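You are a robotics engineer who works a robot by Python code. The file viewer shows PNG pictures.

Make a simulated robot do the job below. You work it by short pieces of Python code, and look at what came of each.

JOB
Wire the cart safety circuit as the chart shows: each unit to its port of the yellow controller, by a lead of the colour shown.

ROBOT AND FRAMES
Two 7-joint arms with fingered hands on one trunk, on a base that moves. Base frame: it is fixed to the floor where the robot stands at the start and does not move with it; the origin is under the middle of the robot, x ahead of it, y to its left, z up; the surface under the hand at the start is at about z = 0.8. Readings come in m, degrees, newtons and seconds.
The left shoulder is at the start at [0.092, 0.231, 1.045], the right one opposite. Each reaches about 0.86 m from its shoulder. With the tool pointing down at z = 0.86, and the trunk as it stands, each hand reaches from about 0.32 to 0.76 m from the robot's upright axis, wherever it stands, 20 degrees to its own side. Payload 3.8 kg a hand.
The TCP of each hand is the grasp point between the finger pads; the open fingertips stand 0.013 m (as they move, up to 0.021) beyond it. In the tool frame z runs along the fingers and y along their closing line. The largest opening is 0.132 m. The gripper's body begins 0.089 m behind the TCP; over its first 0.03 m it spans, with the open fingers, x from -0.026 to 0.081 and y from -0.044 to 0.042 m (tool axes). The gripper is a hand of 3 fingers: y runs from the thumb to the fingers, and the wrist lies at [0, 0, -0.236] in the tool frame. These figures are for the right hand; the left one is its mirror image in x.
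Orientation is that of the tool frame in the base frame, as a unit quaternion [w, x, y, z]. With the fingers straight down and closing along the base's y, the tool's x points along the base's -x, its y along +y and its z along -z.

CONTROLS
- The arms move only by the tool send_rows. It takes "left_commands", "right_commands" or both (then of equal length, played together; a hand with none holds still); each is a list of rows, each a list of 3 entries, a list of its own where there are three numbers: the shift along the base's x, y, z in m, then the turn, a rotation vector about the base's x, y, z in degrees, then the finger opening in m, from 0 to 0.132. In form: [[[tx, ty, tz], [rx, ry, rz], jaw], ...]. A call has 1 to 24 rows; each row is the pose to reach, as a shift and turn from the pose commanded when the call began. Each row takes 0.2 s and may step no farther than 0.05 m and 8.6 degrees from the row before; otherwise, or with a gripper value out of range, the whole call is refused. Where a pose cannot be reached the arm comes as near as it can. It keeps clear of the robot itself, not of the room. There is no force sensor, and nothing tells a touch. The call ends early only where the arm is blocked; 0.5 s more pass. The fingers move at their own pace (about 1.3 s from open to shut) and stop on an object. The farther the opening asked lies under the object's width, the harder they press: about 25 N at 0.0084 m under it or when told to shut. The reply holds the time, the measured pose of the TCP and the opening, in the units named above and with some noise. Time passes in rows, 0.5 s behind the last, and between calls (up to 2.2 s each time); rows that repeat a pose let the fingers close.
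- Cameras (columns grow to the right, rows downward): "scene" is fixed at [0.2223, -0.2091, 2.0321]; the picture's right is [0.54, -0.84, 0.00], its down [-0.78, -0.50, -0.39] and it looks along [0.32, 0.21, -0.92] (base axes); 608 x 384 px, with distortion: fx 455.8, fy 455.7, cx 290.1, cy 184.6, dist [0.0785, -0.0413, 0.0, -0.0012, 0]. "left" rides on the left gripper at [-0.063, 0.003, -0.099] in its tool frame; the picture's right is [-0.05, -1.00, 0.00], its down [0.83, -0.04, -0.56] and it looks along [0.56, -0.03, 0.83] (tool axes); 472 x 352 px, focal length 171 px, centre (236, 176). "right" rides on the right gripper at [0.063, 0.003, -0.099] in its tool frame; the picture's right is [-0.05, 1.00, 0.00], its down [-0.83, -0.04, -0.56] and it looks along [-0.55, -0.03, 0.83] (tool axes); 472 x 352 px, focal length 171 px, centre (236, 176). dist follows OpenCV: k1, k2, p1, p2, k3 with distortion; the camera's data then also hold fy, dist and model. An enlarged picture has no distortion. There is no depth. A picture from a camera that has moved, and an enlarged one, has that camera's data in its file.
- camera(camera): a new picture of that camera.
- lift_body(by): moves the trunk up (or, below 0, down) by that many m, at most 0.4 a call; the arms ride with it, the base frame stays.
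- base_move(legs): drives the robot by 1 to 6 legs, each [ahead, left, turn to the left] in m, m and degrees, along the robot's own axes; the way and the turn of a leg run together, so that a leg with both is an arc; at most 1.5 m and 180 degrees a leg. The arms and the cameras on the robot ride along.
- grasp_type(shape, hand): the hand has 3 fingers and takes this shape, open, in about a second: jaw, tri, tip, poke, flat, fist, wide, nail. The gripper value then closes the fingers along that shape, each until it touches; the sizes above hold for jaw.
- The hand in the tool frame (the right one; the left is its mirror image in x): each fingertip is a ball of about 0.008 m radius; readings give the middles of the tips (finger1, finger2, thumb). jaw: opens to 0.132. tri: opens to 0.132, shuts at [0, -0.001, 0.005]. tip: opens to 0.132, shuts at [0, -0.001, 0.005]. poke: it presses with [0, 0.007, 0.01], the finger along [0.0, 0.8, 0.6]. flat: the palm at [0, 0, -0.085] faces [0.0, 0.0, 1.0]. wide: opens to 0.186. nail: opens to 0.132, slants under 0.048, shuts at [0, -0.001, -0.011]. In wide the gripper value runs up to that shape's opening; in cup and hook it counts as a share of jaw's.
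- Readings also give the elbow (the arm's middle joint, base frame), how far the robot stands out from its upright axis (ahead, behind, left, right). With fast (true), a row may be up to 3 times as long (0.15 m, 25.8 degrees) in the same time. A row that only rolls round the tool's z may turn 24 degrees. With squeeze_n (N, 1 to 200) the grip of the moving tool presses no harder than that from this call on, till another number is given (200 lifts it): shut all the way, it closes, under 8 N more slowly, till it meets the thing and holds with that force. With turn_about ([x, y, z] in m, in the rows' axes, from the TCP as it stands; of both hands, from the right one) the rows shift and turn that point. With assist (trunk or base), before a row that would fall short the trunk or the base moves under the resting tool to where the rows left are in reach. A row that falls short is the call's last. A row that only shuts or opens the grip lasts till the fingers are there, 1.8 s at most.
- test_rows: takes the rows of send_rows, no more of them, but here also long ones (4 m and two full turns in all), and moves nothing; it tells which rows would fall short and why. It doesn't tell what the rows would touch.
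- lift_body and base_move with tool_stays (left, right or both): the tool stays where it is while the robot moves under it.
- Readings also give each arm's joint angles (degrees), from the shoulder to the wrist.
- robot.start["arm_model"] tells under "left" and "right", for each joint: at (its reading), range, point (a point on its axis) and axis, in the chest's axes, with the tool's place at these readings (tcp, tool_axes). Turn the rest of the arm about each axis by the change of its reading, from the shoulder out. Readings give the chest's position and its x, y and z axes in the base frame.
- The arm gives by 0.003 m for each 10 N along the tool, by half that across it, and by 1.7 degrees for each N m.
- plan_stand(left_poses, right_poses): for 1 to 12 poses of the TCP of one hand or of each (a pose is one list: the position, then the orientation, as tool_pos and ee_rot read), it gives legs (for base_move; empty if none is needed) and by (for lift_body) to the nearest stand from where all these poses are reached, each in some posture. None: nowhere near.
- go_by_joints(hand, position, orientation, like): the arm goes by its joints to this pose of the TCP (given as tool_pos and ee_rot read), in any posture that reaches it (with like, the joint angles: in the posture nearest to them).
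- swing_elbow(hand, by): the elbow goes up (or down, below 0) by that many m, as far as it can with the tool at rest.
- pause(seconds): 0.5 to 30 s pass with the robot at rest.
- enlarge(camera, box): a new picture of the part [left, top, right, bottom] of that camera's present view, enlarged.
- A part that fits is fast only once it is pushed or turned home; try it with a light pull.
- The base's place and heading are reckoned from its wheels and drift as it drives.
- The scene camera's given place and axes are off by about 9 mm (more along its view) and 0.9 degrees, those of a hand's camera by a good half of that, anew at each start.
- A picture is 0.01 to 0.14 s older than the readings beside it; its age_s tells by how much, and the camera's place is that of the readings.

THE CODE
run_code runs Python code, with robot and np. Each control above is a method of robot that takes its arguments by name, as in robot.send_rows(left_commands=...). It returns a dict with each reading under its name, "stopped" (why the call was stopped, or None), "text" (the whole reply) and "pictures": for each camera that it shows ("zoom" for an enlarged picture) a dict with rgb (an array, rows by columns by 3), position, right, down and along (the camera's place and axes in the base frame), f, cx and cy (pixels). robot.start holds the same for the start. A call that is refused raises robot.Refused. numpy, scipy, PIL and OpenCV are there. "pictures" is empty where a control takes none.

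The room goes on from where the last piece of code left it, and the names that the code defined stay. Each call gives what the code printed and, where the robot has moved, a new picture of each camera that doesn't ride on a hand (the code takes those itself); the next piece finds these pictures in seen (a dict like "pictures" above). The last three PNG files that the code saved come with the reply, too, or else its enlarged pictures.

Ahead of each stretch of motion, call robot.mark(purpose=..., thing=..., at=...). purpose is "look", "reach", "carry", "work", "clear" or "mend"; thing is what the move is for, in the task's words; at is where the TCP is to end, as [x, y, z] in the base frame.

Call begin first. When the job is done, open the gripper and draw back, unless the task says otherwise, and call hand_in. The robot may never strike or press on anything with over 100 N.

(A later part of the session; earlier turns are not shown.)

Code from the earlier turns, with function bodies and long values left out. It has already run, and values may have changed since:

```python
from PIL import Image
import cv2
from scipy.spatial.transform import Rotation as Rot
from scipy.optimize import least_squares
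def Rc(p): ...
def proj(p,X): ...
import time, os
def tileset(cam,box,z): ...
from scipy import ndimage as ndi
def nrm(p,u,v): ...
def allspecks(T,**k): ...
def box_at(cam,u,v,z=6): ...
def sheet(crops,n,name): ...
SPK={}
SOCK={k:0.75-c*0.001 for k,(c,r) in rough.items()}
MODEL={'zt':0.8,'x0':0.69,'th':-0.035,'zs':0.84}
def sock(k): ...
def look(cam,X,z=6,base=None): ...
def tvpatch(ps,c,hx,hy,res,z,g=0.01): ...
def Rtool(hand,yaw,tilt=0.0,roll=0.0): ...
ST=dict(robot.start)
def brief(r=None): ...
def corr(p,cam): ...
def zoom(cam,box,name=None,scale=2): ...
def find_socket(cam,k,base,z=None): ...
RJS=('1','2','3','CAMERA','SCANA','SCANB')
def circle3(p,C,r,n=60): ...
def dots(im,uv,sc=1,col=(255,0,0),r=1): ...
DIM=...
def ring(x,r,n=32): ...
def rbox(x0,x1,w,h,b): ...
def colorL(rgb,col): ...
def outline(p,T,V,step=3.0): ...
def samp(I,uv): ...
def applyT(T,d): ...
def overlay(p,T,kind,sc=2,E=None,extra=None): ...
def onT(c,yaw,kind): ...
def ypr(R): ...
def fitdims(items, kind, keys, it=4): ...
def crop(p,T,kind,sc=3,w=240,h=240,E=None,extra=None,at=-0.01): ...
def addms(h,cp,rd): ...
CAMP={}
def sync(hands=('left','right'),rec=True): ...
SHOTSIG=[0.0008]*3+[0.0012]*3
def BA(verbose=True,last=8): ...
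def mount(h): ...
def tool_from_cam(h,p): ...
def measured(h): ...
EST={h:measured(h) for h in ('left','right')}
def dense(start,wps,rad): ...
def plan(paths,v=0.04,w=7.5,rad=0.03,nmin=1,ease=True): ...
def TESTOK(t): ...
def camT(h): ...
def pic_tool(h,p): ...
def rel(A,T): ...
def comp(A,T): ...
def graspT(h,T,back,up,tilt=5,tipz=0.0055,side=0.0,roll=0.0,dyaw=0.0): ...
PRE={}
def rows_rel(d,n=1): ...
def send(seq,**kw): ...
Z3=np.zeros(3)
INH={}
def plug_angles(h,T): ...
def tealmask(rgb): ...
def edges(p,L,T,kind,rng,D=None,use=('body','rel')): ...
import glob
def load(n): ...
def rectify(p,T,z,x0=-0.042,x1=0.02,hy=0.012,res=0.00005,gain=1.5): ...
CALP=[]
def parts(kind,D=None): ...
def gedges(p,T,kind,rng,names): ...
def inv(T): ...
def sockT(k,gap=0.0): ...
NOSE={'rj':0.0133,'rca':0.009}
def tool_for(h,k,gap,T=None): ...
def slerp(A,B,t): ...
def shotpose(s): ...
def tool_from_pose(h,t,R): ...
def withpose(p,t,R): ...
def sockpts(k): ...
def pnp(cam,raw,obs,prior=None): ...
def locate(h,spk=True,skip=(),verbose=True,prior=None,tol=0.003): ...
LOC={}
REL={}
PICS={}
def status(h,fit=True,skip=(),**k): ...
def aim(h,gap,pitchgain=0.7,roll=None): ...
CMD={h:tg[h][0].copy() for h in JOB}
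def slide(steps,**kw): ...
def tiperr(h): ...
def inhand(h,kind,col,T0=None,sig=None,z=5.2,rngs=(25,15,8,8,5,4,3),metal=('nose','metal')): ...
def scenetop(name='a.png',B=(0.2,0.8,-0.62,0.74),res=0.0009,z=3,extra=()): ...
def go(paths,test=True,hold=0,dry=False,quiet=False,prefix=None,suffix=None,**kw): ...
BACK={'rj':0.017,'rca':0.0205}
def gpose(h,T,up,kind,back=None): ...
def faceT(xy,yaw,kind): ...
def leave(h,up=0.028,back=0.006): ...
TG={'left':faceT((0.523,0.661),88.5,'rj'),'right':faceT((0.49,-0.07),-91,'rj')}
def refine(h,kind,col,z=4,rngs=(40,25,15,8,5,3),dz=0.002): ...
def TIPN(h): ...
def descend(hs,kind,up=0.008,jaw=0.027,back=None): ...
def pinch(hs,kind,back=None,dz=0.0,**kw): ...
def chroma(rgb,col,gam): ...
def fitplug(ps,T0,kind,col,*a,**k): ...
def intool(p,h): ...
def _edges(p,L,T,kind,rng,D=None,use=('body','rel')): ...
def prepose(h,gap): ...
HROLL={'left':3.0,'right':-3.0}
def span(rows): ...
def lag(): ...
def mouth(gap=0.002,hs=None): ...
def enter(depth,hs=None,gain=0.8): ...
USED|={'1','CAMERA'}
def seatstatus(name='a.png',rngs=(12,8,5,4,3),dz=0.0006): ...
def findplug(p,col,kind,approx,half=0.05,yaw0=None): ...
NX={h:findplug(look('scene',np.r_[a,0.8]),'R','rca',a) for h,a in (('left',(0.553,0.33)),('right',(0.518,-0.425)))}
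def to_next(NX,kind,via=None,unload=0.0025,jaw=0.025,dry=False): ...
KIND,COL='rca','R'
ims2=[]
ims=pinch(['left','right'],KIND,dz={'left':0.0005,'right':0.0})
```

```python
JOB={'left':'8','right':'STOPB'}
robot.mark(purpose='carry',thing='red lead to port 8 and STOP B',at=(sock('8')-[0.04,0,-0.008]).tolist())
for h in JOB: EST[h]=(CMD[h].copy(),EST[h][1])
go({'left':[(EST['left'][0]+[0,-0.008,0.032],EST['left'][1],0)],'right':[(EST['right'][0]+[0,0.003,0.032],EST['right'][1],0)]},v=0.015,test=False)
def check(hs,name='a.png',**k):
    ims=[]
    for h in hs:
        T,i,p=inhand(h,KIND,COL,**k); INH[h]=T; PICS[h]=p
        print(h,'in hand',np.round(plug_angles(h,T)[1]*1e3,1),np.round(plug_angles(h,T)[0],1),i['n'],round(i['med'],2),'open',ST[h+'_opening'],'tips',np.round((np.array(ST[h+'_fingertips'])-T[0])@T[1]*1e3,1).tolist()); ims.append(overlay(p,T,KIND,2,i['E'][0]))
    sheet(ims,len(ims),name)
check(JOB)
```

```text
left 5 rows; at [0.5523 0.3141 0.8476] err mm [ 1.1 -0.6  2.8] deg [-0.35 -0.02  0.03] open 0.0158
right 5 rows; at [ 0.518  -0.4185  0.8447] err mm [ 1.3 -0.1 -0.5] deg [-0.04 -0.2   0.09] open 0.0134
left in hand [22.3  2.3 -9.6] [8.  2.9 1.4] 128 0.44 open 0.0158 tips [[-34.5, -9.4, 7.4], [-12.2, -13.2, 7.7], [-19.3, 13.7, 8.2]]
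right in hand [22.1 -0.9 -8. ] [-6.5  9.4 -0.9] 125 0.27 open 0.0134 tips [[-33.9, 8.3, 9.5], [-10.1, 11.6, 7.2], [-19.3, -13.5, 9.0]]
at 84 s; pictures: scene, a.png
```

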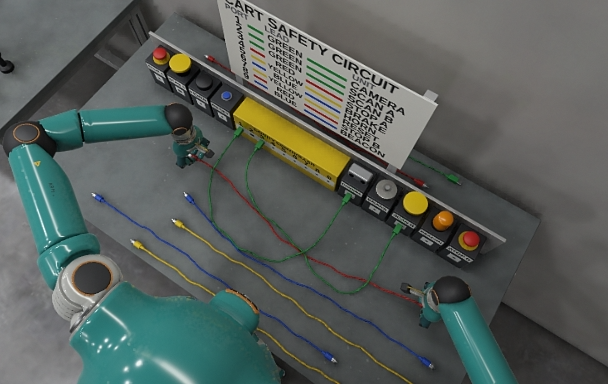

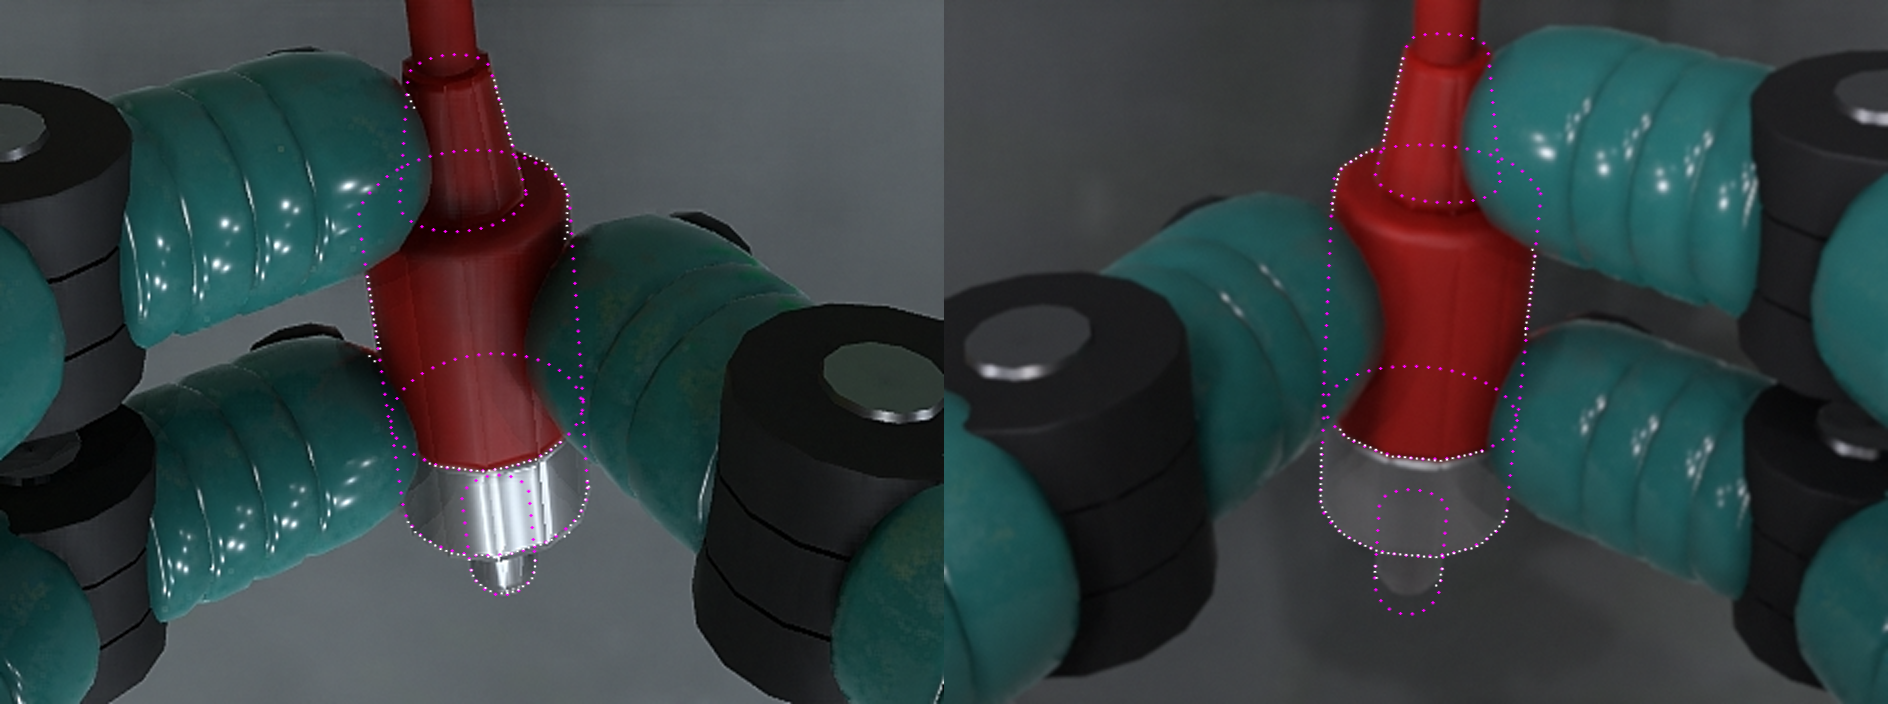

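```python
_parts=parts
def parts(kind,D=None):
    if kind=='rj': return _parts(kind,D)
    D=D or DIM[kind]; L=D['L']; r=D['W']/2; pr_=D['pw']/2
    return {'body':np.vstack([ring(-L,r-0.0008,12),ring(-L+0.0008,r,12),ring(-D['ml']-0.0004,r,12),ring(-D['ml'],r-0.0003,12)]),'rel':np.vstack([ring(-L,0.0046,8),ring(-L-0.0098,0.003,8)]),
      'metal':np.vstack([ring(-D['ml'],r-0.00005,12),ring(-0.0004,r-0.00005,12),ring(0,r-0.0005,12)]),
      'nose':np.vstack([ring(0,pr_)]+[ring(D['pl']-pr_+pr_*np.sin(a),pr_*np.cos(a)) for a in np.linspace(0,np.pi/2,7)])}
def fitdims2(items,keys=('L','W','ml','pl')):
    D=DIM['rca']
    for it in range(3):
        data=[]
        for n,(p,T) in enumerate(items):
            T,i=fitplug([p],T,'rca','R',[0.004,0.004,0.0003,0.1,1e-4,0.2],rngs=(6,4,3),metal=('nose','metal')); items[n]=(p,T); data.append(i['E'][0])
        def f(x):
            out=[]
            for n,((p,T),E) in enumerate(zip(items,data)):
                P=E[0].copy(); isb=np.hypot(P[:,1],P[:,2])>0.006
                P[:,0]+=np.where(P[:,0]<-0.02,-x[0],np.where(P[:,0]<-0.005,-x[1],np.where(P[:,0]>0.002,x[2],0))); P[isb,1:]*=1+x[3]/0.015
                d=x[4+3*n:7+3*n]; T2=applyT(T,np.array([d[0],d[1],0,0,0,d[2]])); out.append(((proj(p,P@T2[1].T+T2[0])-E[2])*E[1]).sum(1))
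            return np.concatenate(out)
        r=least_squares(f,np.zeros(4+3*len(items)),loss='soft_l1',f_scale=0.6,x_scale=np.r_[[1e-3]*4,[1e-3,1e-3,0.03]*len(items)]); x=r.x
        D['L']+=x[0]; D['ml']+=x[1]; D['pl']+=x[2]; D['W']+=x[3]; print({k:round(v*1e3,2) for k,v in D.items()},np.median(np.abs(r.fun)))
    return items
it_=fitdims2(list(CALP[-2:]))
for p,T in it_:
    T2,i=fitplug([p],T,KIND,COL,[0.004,0.004,0.004,0.1,0.1,0.2],rngs=(8,5,4,3),metal=('nose','metal')); print(np.round((T2[0]-T[0])*1e3,2),ypr(T[1].T@T2[1]),i['med'],plug_angles(p['cam'],T))
def inhand(h,kind,col,T0=None,sig=None,z=5.2,rngs=(25,15,8,8,5,4,3),metal=('nose','metal')):
    T0=T0 or INH[h]; base=intool(CAMP[h],h); uv=proj(base,T0[0]-T0[1][:,0]*0.0135)[0]
    p=intool(zoom(h,box_at(h,*uv,z)),h)
    T,i=fitplug([p],T0,kind,col,sig or [0.004,0.004,0.004,0.1,0.06,0.2],rngs=rngs,metal=metal); return T,i,p
for h,(p,T) in zip(('left','right'),it_):
    a=plug_angles(h,INH[h])[0]; b=plug_angles(h,T)[0]; INH[h]=(INH[h][0],Rtool(h,0,5).T@Rot.from_euler('ZYX',[a[0],-b[1],b[2]],degrees=True).as_matrix())
check(JOB)
fs=sorted(glob.glob('pics/*_zoom.json'),key=lambda f:int(os.path.basename(f).split('_')[0])); print(fs[-6:])
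ims=[]
for h,f in zip(('left','right'),fs[-6:-4]):
    p=intool(load(os.path.basename(f)[:-5]),h); T,i=fitplug([p],INH[h],KIND,COL,[0.004,0.004,0.004,0.1,0.06,0.2],rngs=(15,8,8,5,4,3),metal=('nose','metal')); print('before lift',h,np.round(plug_angles(h,T)[1]*1e3,1),np.round(plug_angles(h,T)[0],1),i['med'])
```

```text
{'L': np.float64(28.54), 'W': np.float64(15.03), 'ml': np.float64(9.16), 'pl': np.float64(9.37), 'pw': 5.4} 0.4002247433003442
{'L': np.float64(28.75), 'W': np.float64(15.01), 'ml': np.float64(9.37), 'pl': np.float64(9.15), 'pw': 5.4} 0.33502508830120115
{'L': np.float64(28.77), 'W': np.float64(15.02), 'ml': np.float64(9.39), 'pl': np.float64(9.15), 'pw': 5.4} 0.3557885095467789
[-0.03 -0.    0.04] [-0.017  -0.3684  0.307 ] 0.31245449371022976 (array([0.1983, 1.8213, 3.0584]), array([ 0.0209, -0.0004, -0.009 ]))
[-0.19 -0.01  0.11] [-0.0094  0.7597  0.1247] 0.28554600953381015 (array([-0.1053,  2.0436, -1.988 ]), array([ 0.0213,  0.0001, -0.0087]))
left in hand [21.5  2.3 -8.7] [7.9 0.  6.8] 121 0.57 open 0.0158 tips [[-34.0, -9.1, 5.7], [-11.7, -12.6, 7.4], [-18.9, 14.2, 5.1]]
right in hand [22.  -0.9 -8.5] [-6.4  3.3 -7.7] 133 0.46 open 0.0134 tips [[-34.5, 7.5, 7.4], [-10.6, 10.7, 7.9], [-20.0, -14.3, 5.8]]
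['pics/936_zoom.json', 'pics/937_zoom.json', 'pics/942_zoom.json', 'pics/943_zoom.json', 'pics/945_zoom.json', 'pics/946_zoom.json']
before lift left [20.2  2.3 -7.6] [ 8.1 -0.6  3.7] 0.49685352762763013
before lift right [21.6 -1.2 -7.7] [-6.8  2.9 -6.1] 0.44770497204212945
at 84 s; pictures: a.png
```

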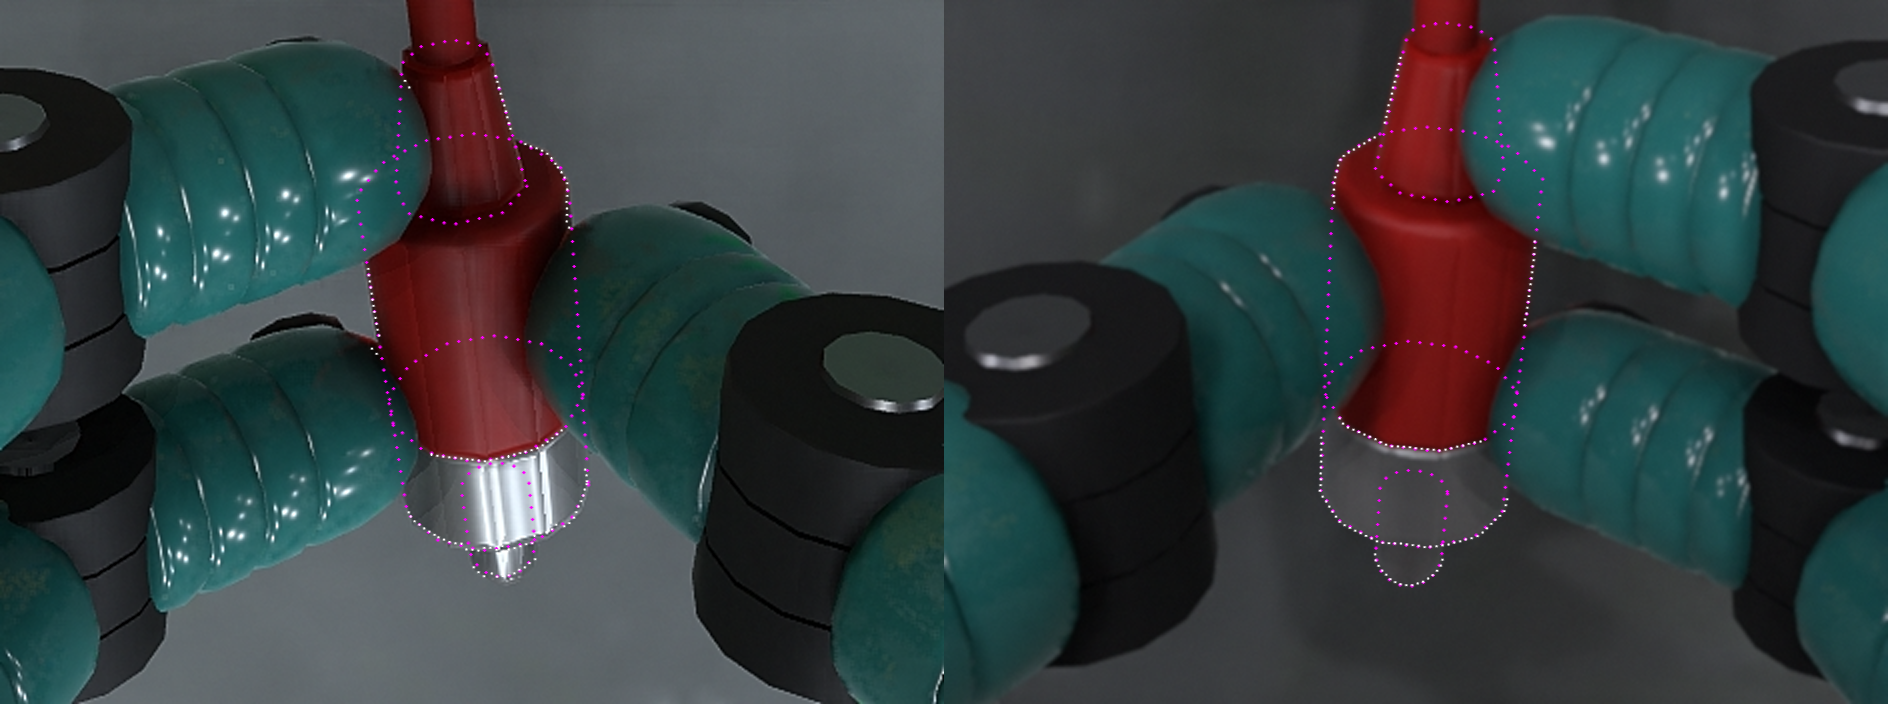

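```python
NOSE['rca']=DIM['rca']['pl']; BACK['rca']=0.0203
def prepose(h,gap,hroll=None,dpitch=0.0):
    T=INH[h]; a=plug_angles(h,T)[0]
    rl=a[2] if KIND=='rj' else (HROLL[h] if hroll is None else hroll)
    T=(T[0],Rtool(h,0,5).T@Rot.from_euler('ZYX',[a[0],-(0.5*a[1]+0.5*2.5+dpitch),rl],degrees=True).as_matrix())
    return tool_for(h,JOB[h],NOSE[KIND]+gap,T)
def carry_path(h,pre,vias):
    A=EST[h]; P=[(np.array(v[:3]),slerp(A[1],pre[1],v[3]),0) for v in vias]
    return P+[(pre[0]+[-0.035,0,0.01],slerp(A[1],pre[1],0.96),0),(pre[0],pre[1],0)]
for h in JOB: EST[h]=measured(h)
pre={h:prepose(h,0.008) for h in JOB}
paths={'left':carry_path('left',pre['left'],[(0.535,0.24,0.89,0.15),(0.53,0.06,0.90,0.6)]),'right':carry_path('right',pre['right'],[(0.535,-0.42,0.872,0.35)])}
go(paths,v=0.035,rad=0.03)
sheet([status(h) for h in JOB],2,'a.png'); lag()
```

```text
left 16 rows; at [ 0.6437 -0.0058  0.8589] err mm [-1.5  0.1 -0.9] deg [ 0.28  0.12 -0.13] open 0.0003
right 16 rows; at [ 0.6261 -0.4251  0.8611] err mm [-0.9  2.1  0.9] deg [-0.33  0.14 -0.35] open 0.0134
left located by 4 5 8 BRAKE . . . . . res [0.2 0.2 0.5 0.4 0.4 0.6 5.9 0.2 4.5] d mm [0.11 0.25 0.37] sd [0.1  0.14 0.09]
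   in hand [19.8  1.7 -8.7] [-13.9  -0.4   6.7] 15 0.83
   face [-20.38  -0.19  -0.49] TIP [-11.89  -3.62  -0.59] angles [-22.   -0.6   3.6]
right located by STOPB . . . . res [0.5 1.  0.6 6.5 0.4] d mm [ 0.59 -1.12  0.84] sd [0.21 0.18 0.13]
   in hand [22.2 -1.  -8.7] [-6.7  4.2 -9.5] 110 0.36
   face [-17.8    0.99   1.22] TIP [-8.64  0.88  1.4 ] angles [-0.7  1.1 -6.9]
left located - commanded [-1.47  0.12 -0.59]
right located - commanded [-0.92  1.25  1.44]
at 87 s; pictures: scene, a.png
```

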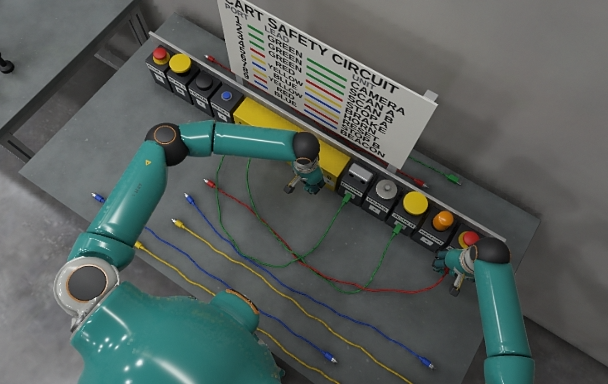

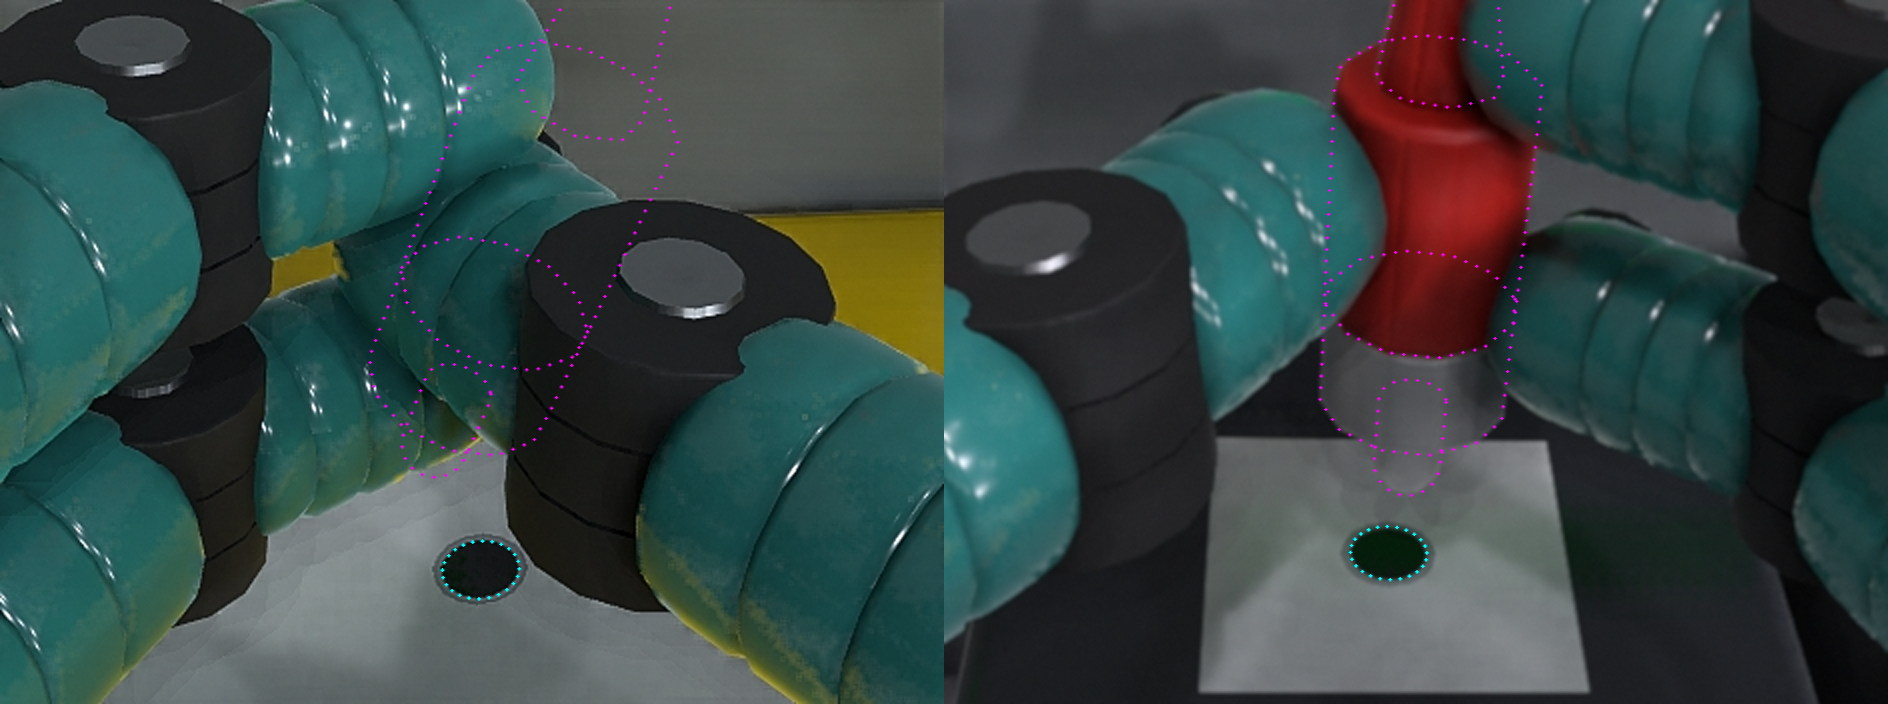

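```python
JOB={'right':'STOPB'}
robot.mark(purpose='work',thing='push the red plug into STOP B',at=(EST['right'][0]+[0.018,0,0]).tolist())
mouth(0.0012); sheet([status(h) for h in JOB],1,'a.png'); lag(); print(ST['right_fingertips'])
Image.fromarray(tvpatch([look('scene',np.array([0.52,0.25,0.8]),5)],(0.52,0.25),0.06,0.09,0.00018,0.805)).save('b.png')
```

```text
right at [ 0.6326 -0.4253  0.8604] err mm [-1.   1.9  0.2] deg [ 0.03 -0.06 -0.09] open 0.0134 [[0.012, 0.0114, 0.0032], [-0.0121, 0.012, 0.0038], [0.0, -0.0119, 0.002]]
right located by STOPB . . . res [0.5 5.  1.4 1.5] d mm [ 1.24 -1.15 -0.63] sd [0.23 0.19 0.17]
   in hand [22.1 -1.  -8.6] [-6.7  3.9 -9.6] 121 0.23
   face [-10.88   0.94  -0.31] TIP [-1.72  0.81 -0.18] angles [-0.8  0.8 -6.9]
right located - commanded [-1.34  2.11  1.28]
[[0.012, 0.0114, 0.0032], [-0.0121, 0.012, 0.0038], [0.0, -0.0119, 0.002]]
at 88 s; pictures: scene, a.png, b.png
```

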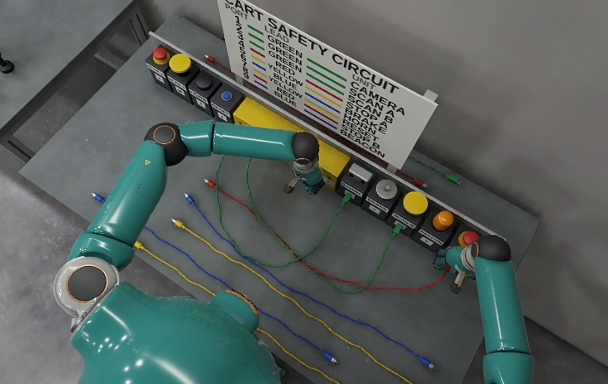

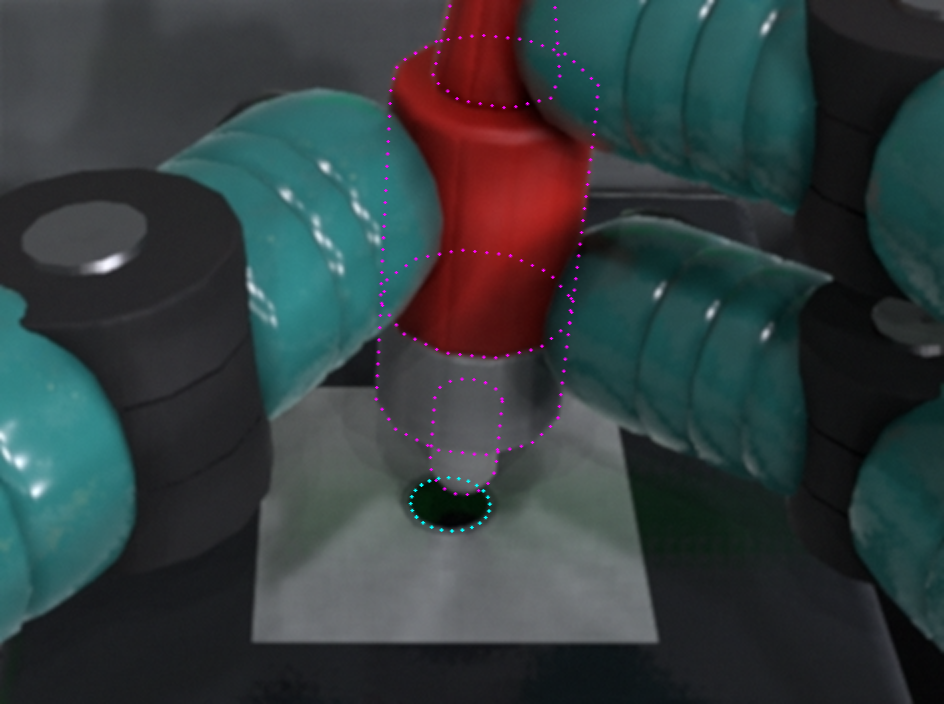

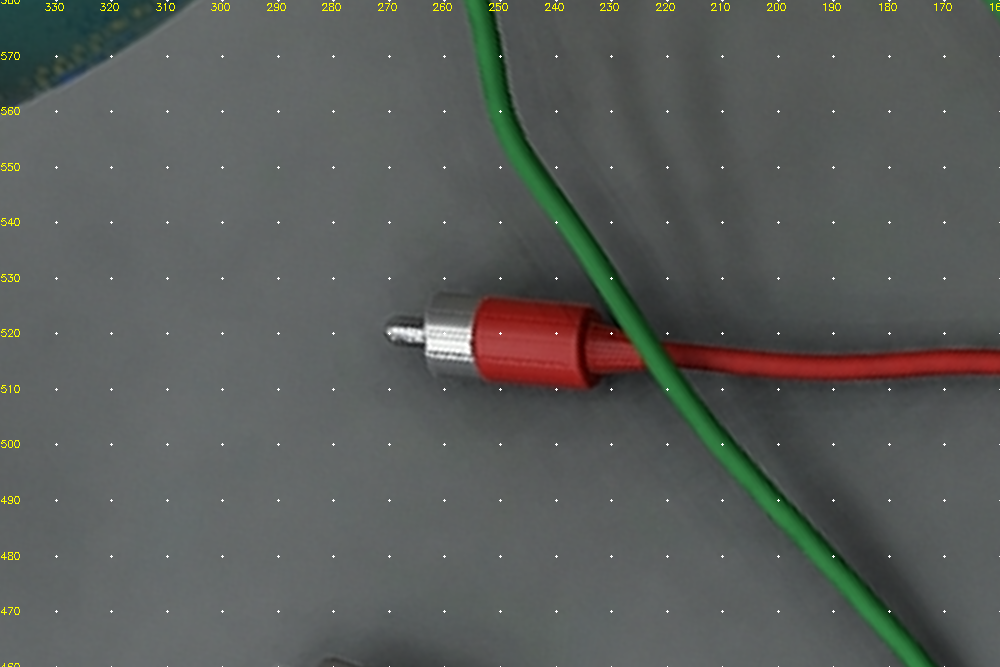

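```python
enter(0.0075,gain=1.0); seatstatus(); print(ST['right_fingertips'])
```

```text
right at [ 0.6395 -0.4275  0.8605] err mm [-2.8 -0.   0.2] deg [0.04 0.15 0.27] open 0.0133 [[0.012, 0.0114, 0.0032], [-0.0121, 0.012, 0.0038], [0.0, -0.0119, 0.002]]
right located by . res [0.2] d mm [ 0.87 -0.12 -0.14] sd [0.27 0.45 0.71]
   in hand [21.7 -0.5 -8.6] [-6.   3.7 -9.6] 66 0.22
   face [-4.44 -0.22  0.56] TIP [ 4.71 -0.2   0.65] angles [ 0.2  0.6 -6.9]
   DEPTH INDEX -3.96
right located - commanded [-3.65  1.29  1.99]
[[0.012, 0.0114, 0.0032], [-0.0121, 0.012, 0.0038], [0.0, -0.0119, 0.002]]
at 94 s; pictures: scene, a.png
```

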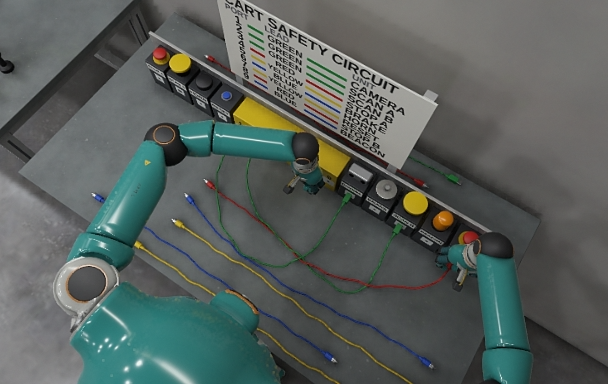

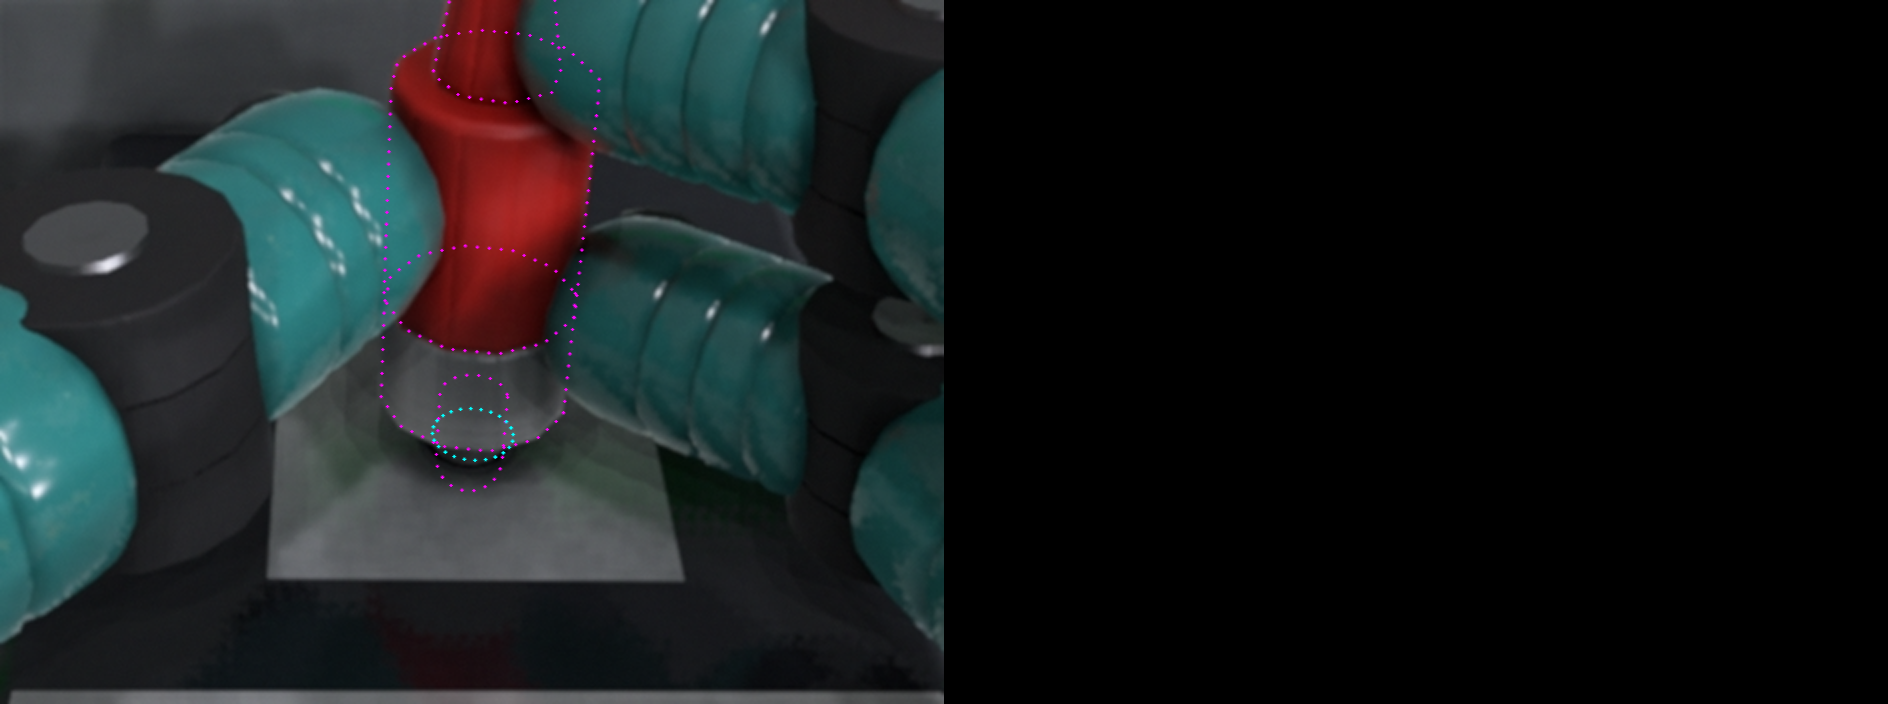

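```python
slide({'right':[(0.0025,0,0),(0.005,0,0),(0.007,0,0),(0.0085,0,0)]})
def faceview(ps,k,hy=0.03,z0=-0.025,z1=0.035,res=0.0001):
    T=sockT(k); ys=np.arange(hy,-hy,-res); zs_=np.arange(z1,z0,-res); Y,Z=np.meshgrid(ys,zs_); P=np.stack([0*Y.ravel(),Y.ravel(),Z.ravel()],1)@T[1].T+T[0]
    out=np.zeros(Y.shape+(3,),np.uint8)
    for p in ps:
        uv=proj(p,P).reshape(Y.shape+(2,)).astype(np.float32); h,w=p['rgb'].shape[:2]; im=cv2.remap(p['rgb'],uv[...,0],uv[...,1],cv2.INTER_CUBIC); m=(uv[...,0]>0)&(uv[...,0]<w-1)&(uv[...,1]>0)&(uv[...,1]<h-1); out[m]=im[m]
    return out,ys,zs_
locate('left'); base=withpose(CAMP['left'],*LOC['left']); ims=[]
for k in ('BRAKE','5'):
    p=withpose(look('left',sock(k),4,base),*LOC['left']); im,ys,zs_=faceview([p],k); g=im.astype(float).min(2); ims.append(im)
    for nm,prof,ax in (('y',g[np.abs(zs_-0.008)<0.002].mean(0),ys),('z',g[:,np.abs(ys-0.008)<0.002].mean(1),zs_)):
        d=np.gradient(ndi.gaussian_filter1d(prof,2)); pk=[i for i in range(1,len(d)-1) if abs(d[i])>2 and abs(d[i])>=abs(d[i-1]) and abs(d[i])>abs(d[i+1])]; print(k,nm,[(round(ax[i]*1e3,2),round(d[i],1)) for i in pk])
sheet(ims,2,'b.png')
```

```text
right at [ 0.6461 -0.4275  0.8596] err mm [-2.4  1.1 -1.3] deg [0.27 0.18 0.1 ] open 0.013 [[0.012, 0.0114, 0.0032], [-0.0121, 0.012, 0.0038], [0.0, -0.0119, 0.002]]
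left located by 4 5 8 BRAKE . . . . . res [0.4 0.3 0.2 0.3 0.3 0.6 6.3 3.6 0.4] d mm [ 0.55  0.21 -1.02] sd [0.1  0.14 0.09]
BRAKE y [(np.float64(16.1), np.float64(20.2)), (np.float64(-14.1), np.float64(2.3)), (np.float64(-14.9), np.float64(-19.3)), (np.float64(-15.6), np.float64(2.1))]
BRAKE z [(np.float64(34.5), np.float64(13.9)), (np.float64(26.5), np.float64(-21.1)), (np.float64(15.6), np.float64(18.7)), (np.float64(-15.4), np.float64(-18.6))]
5 y []
5 z [(np.float64(15.6), np.float64(18.3)), (np.float64(-15.9), np.float64(-15.1))]
at 100 s; pictures: scene, b.png
```

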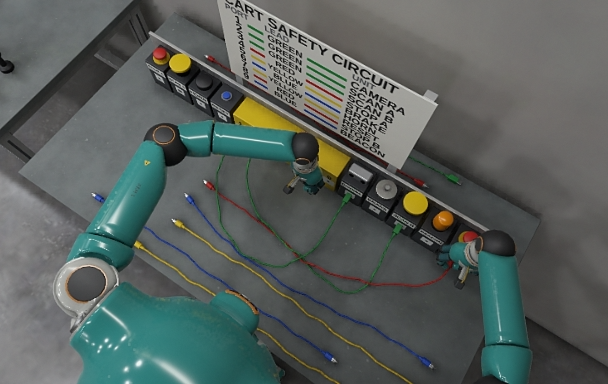

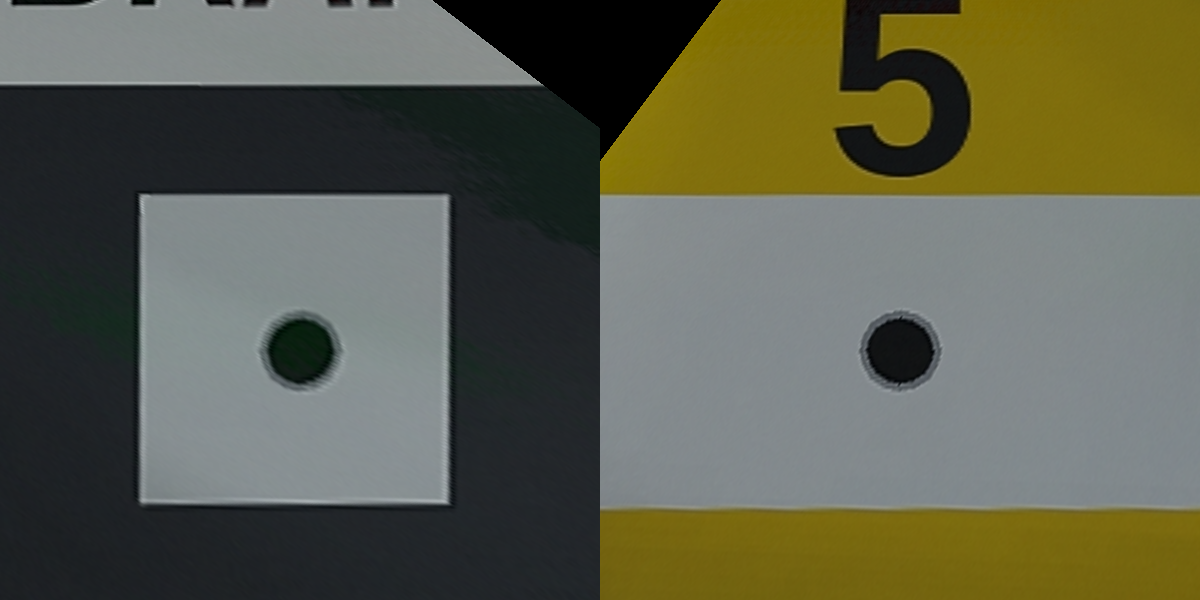

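```python
def plate_lines(k):
    T=sockT(k); L=[]
    if k.isdigit():
        for y in np.linspace(-0.03,0.03,21): L.append(([0.00035,y,0.0157],[0,0,1]))
    else:
        for y in np.linspace(-0.014,0.014,10): L.append(([0.00035,y,0.0156],[0,0,1]))
        for z in np.linspace(0.004,0.014,6): L+= [([0.00035,0.0155,z],[0,1,0]),([0.00035,-0.0155,z],[0,-1,0])]
        for y in np.linspace(-0.024,0.024,10): L.append(([0.00035,y,0.0266],[0,0,-1]))
    return np.array([l[0] for l in L])@T[1].T+T[0],np.array([l[1] for l in L],float)@T[1].T
def line_obs(p,k,rng):
    P,D=plate_lines(k); uv=proj(p,P); n=proj(p,P+D*0.001)-uv; t=proj(p,P+np.cross(D,sockT(k)[1][:,0])*0.001)-uv; t/=np.linalg.norm(t,axis=1)[:,None]
    N=np.stack([t[:,1],-t[:,0]],1); N*=np.sign((N*n).sum(1))[:,None]
    g=cv2.GaussianBlur(p['rgb'][...,2].astype(np.float32),(0,0),0.7); td=ndi.distance_transform_edt(~tealmask(p['rgb'])); s=np.arange(-rng-3,rng+3.01,0.5); out=[]; h,w=g.shape
    for X,u,nn in zip(P,uv,N):
        if not(rng+4<u[0]<w-rng-4 and rng+4<u[1]<h-rng-4) or samp(td,u[None])[0]<rng+5: continue
        pf=samp(g,u+nn*s[:,None]); d=pf[:-10]-pf[10:]; j=d.argmax(); hi,lo=pf[max(j-1,0):j+2].mean(),pf[j+9:j+12].mean()
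        if hi<1.7*lo+5 or hi<40: continue
        off=s[j]+0.5*(np.clip((pf[j:j+11]-lo)/(hi-lo),0,1).sum()-0.5); out.append((X,nrm(p,*(u+nn*off)),nn))
    return out
def pnp(cam,raw,obs,prior=None,lines=(),d0=None):
    q=corr(raw,cam); R0=Rc(q); t0=q['position']; P=np.array([o[0] for o in obs]).reshape(-1,3); n=np.array([o[1] for o in obs]).reshape(-1,2); sg=np.array([o[2] for o in obs])
    LP=np.array([o[0] for o in lines]).reshape(-1,3); Ln=np.array([o[1] for o in lines]).reshape(-1,2); LN=np.array([o[2] for o in lines]).reshape(-1,2); pr=np.array(prior or SHOTSIG)
    def f(d,c=2.0,raw_=False):
        R=cv2.Rodrigues(d[3:])[0]@R0; t=t0+d[:3]; C=(P-t)@R.T; e=(C[:,:2]/C[:,2:]-n)/sg[:,None]; C=(LP-t)@R.T; l=((C[:,:2]/C[:,2:]-Ln)*LN).sum(1)/0.002
        if raw_: return np.hypot(*e.T),l
        m=(e**2).sum(1); return np.r_[(e*np.sqrt(c*c*np.log1p(m/c/c)/np.maximum(m,1e-12))[:,None]).ravel(),np.sign(l)*np.sqrt(c*c/4*np.log1p(l*l/c/c*4)),d/pr]
    d=np.zeros(6) if d0 is None else d0
    for c in (12.,5.,2.): r=least_squares(f,d,args=(c,),x_scale=1e-3); d=r.x
    sd=np.sqrt(np.diag(np.linalg.inv(r.jac.T@r.jac))); a,b=f(d,raw_=True)
    return t0+d[:3],cv2.Rodrigues(d[3:])[0]@R0,dict(d=d,sd=sd,res=a,lres=b)
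def locate(h,spk=True,skip=(),verbose=True,prior=None,tol=0.003):
    base=corr(CAMP[h],h); obs=[]; names=[]
    for k in SOCK:
        if k in USED or k in skip or abs(SOCK[k]-base['position'][1])>0.25: continue
        f=find_socket(h,k,base)
        if f is None: continue
        if (112<f[1]<135) if k in RJS else (31<f[1]<41):
            obs.append((sock(k),f[0],0.00012/np.linalg.norm(sock(k)-base['position']))); names.append(k)
    if spk:
        T=[corr(p,h) for p in tileset(h,(0,0,472,176),2)]
        sp=[a for a in allspecks(T,z=MODEL['zt'],B=(0.24,0.72,-0.58,0.71))]; ks=list(SPK); K=np.array([SPK[k] for k in ks])
        for a in sp:
            dn=np.linalg.norm(K-a[0][:2],axis=1); j=dn.argmin()
            if dn[j]<tol: obs.append((np.r_[K[j],MODEL['zt']],a[1],0.0004/np.linalg.norm(a[0]-base['position']))); names.append('.')
    t,R,i=pnp(h,CAMP[h],obs,prior); lines=[]
    if h in JOB and np.linalg.norm(sock(JOB[h])-t)<0.18 and R[2,0]>0.4:
        p=look(h,sock(JOB[h])+[0,0,0.012],3.6,withpose(base,t,R))
        for rng in (9,4):
            lines=line_obs(withpose(p,t,R),JOB[h],rng); t,R,i=pnp(h,CAMP[h],obs,prior,lines,i['d'])
    if verbose: print(h,'located by',''.join(n if n=='.' else n+' ' for n in names),'med %.1f'%(np.median(i['res']) if len(obs) else 0),'lines',len(lines),'%.2f'%(np.median(np.abs(i['lres'])) if lines else 0),'d mm',np.round(i['d'][:3]*1e3,2),'sd',np.round(i['sd'][:3]*1e3,2))
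    LOC[h]=(t,R); return tool_from_pose(h,t,R)
def seatstatus(name='a.png',rngs=(12,8,5,4,3),dz=0.0006):
    ims=[]
    for h in JOB:
        ims.append(status(h,skip=JOB.values(),sig=[0.003,0.003,dz,0.03,0.002,0.05],metal=() if KIND=='rj' else ('metal',),rngs=rngs))
        print('   DEPTH INDEX',round((REL[h][0][0]+0.85*REL[h][0][2])*1e3,2))
    sheet(ims,len(ims),name); lag()
sync(['right'],rec=False); seatstatus()
```

```text
right located by . med 0.4 lines 15 0.37 d mm [ 0.6  -0.22 -0.37] sd [0.26 0.26 0.2 ]
   in hand [21.3 -0.7 -8.5] [-6.6  3.9 -9.8] 112 0.26
   face [ 1.28  0.06 -0.3 ] TIP [10.44  0.01 -0.24] angles [-0.3  0.4 -6.9]
   DEPTH INDEX 1.02
right located - commanded [-5.97  1.7   1.07]
at 100 s; pictures: a.png
```

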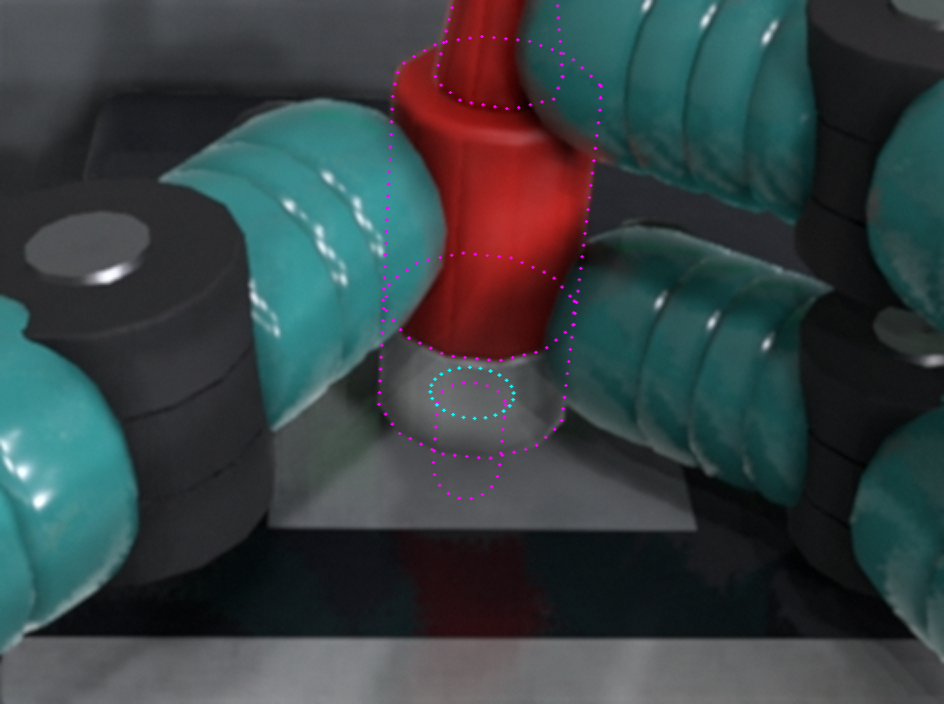

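```python
robot.mark(purpose='work',thing='press home and light pull, red plug in STOP B',at=EST['right'][0].tolist())
slide({'right':[(0.002,0,-0.0003),(0.002,0,-0.0003),(-0.003,0,0),(-0.0062,0,0),(-0.007,0,0)]}); seatstatus(); print(ST['right_fingertips'])
T_=scenetop('b.png')
```

```text
right at [ 0.645  -0.4274  0.8602] err mm [5.8 0.3 0.2] deg [ 0.06 -0.77 -0.15] open 0.013 [[0.012, 0.0114, 0.0032], [-0.0121, 0.012, 0.0038], [0.0, -0.0119, 0.002]]
right located by . med 0.5 lines 17 0.36 d mm [ 0.46 -0.33 -0.55] sd [0.25 0.21 0.18]
   in hand [21.9 -0.7 -8.5] [-6.2  3.8 -9.8] 103 0.26
   face [ 0.93 -0.08  0.06] TIP [10.08 -0.1   0.25] angles [-0.1  1.2 -6.8]
   DEPTH INDEX 0.98
right located - commanded [-0.09  1.51  1.12]
[[0.012, 0.0114, 0.0032], [-0.0121, 0.012, 0.0038], [0.0, -0.0119, 0.002]]
at 109 s; pictures: scene, a.png, b.png
```

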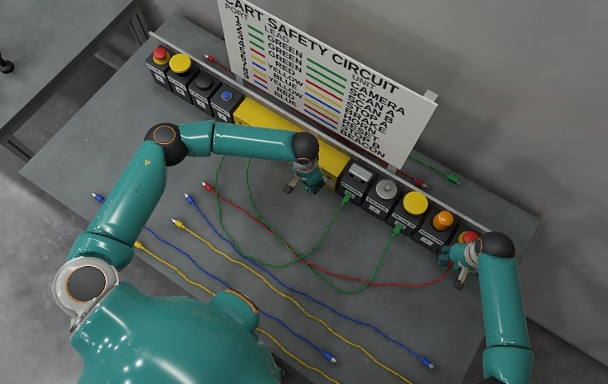

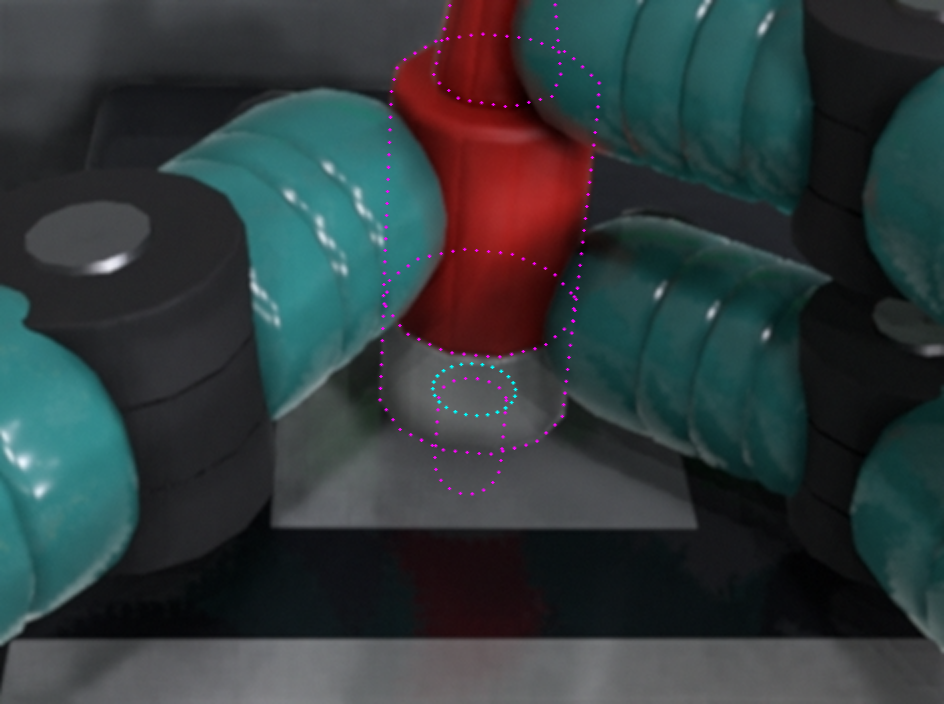

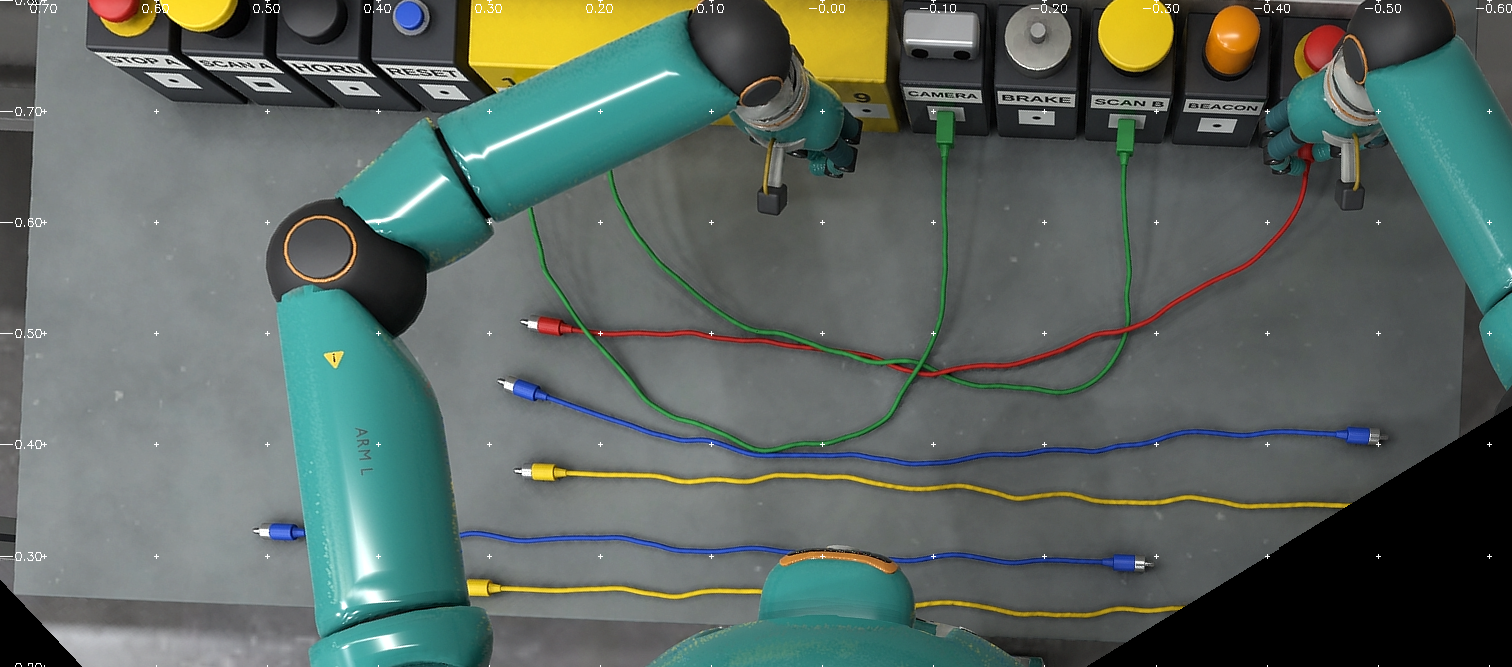

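```python
USED|={'STOPB'}; BACK['rca']=0.0193
Tl=findplug(look('scene',np.array([0.507,0.248,0.8])),'R','rca',(0.507,0.248),half=0.03,yaw0=84)
Tr=findplug(look('scene',np.array([0.408,-0.48,0.8])),'B','rca',(0.408,-0.48),half=0.03)
EST['left']=measured('left'); A=EST['left']; g=gpose('left',Tl,0.036,KIND,back=0.002); B=EST['right']; g2=gpose('right',Tr,0.032,KIND)
P={'left':[(A[0]+[-0.03,0.01,0.03],A[1],0.027),(np.array([0.55,0.15,0.905]),slerp(A[1],g[1],0.5),0.027),(g[0]+[0,0,0.025],slerp(A[1],g[1],0.97),0.027),(g[0],g[1],0.027)],
 'right':[(B[0]+[-0.007,0,0.028],B[1],0.026),(np.array([0.53,-0.45,0.90]),slerp(B[1],g2[1],0.45),0.027),(g2[0]+[0.003,0,0.022],slerp(B[1],g2[1],0.96),0.027),(g2[0],g2[1],0.027)]}
u=np.array([0.0012,0,0])
robot.mark(purpose='mend',thing='pick up the dropped red plug again',at=gpose('left',Tl,0.009,KIND)[0].tolist())
go(P,prefix={'right':[(u,0.025)],'left':[(Z3,0.025)]},v=0.04,rad=0.02); brief()
TG['left']=Tl; TG['right']=Tr
Image.fromarray(refine('left',KIND,'R',z=3.2)).save('a.png')
Image.fromarray(cv2.resize(look('scene',sock('STOPB')-[0.02,0,0])['rgb'],None,fx=1.5,fy=1.5,interpolation=cv2.INTER_CUBIC)).save('b.png')
```

```text
found R [0.5089 0.2619 0.8061] yaw 81.0 47 0.22
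found B [ 0.4067 -0.4994  0.8061] yaw -93.7 61 0.21
left 17 rows; at [0.5092 0.2578 0.8395] err mm [ 0.8 -1.9 -0.5] deg [0.04 0.05 0.02] open 0.0274
right 17 rows; at [ 0.4075 -0.4792  0.8354] err mm [-0.3  0.6 -0.6] deg [ 0.34  0.08 -0.  ] open 0.0258
left [0.5086 0.2579 0.8392] open 0.0274 q [ 80  82 -78 118  82 -73  48] elbow [0.32 0.46 1.17]
right [ 0.4079 -0.4782  0.8355] open 0.0258 q [ 62 108 -74 128  83 -58  44] elbow [ 0.19 -0.6   1.23]
base [0.0924, -0.054, -0.1] chest [0.1022, -0.0485, 1.1519] [0.9625, 0.0007, -0.2713] trunk [-0.445, 0.036] t 113.1 stopped None
left plug [0.5086 0.2623 0.8053] yaw 81.3 140 0.21 tips in plug frame mm [[-16.0, -23.3, 28.9], [8.0, -23.4, 29.6], [-3.9, 21.0, 29.5]]
at 113 s; pictures: scene, a.png, b.png
```

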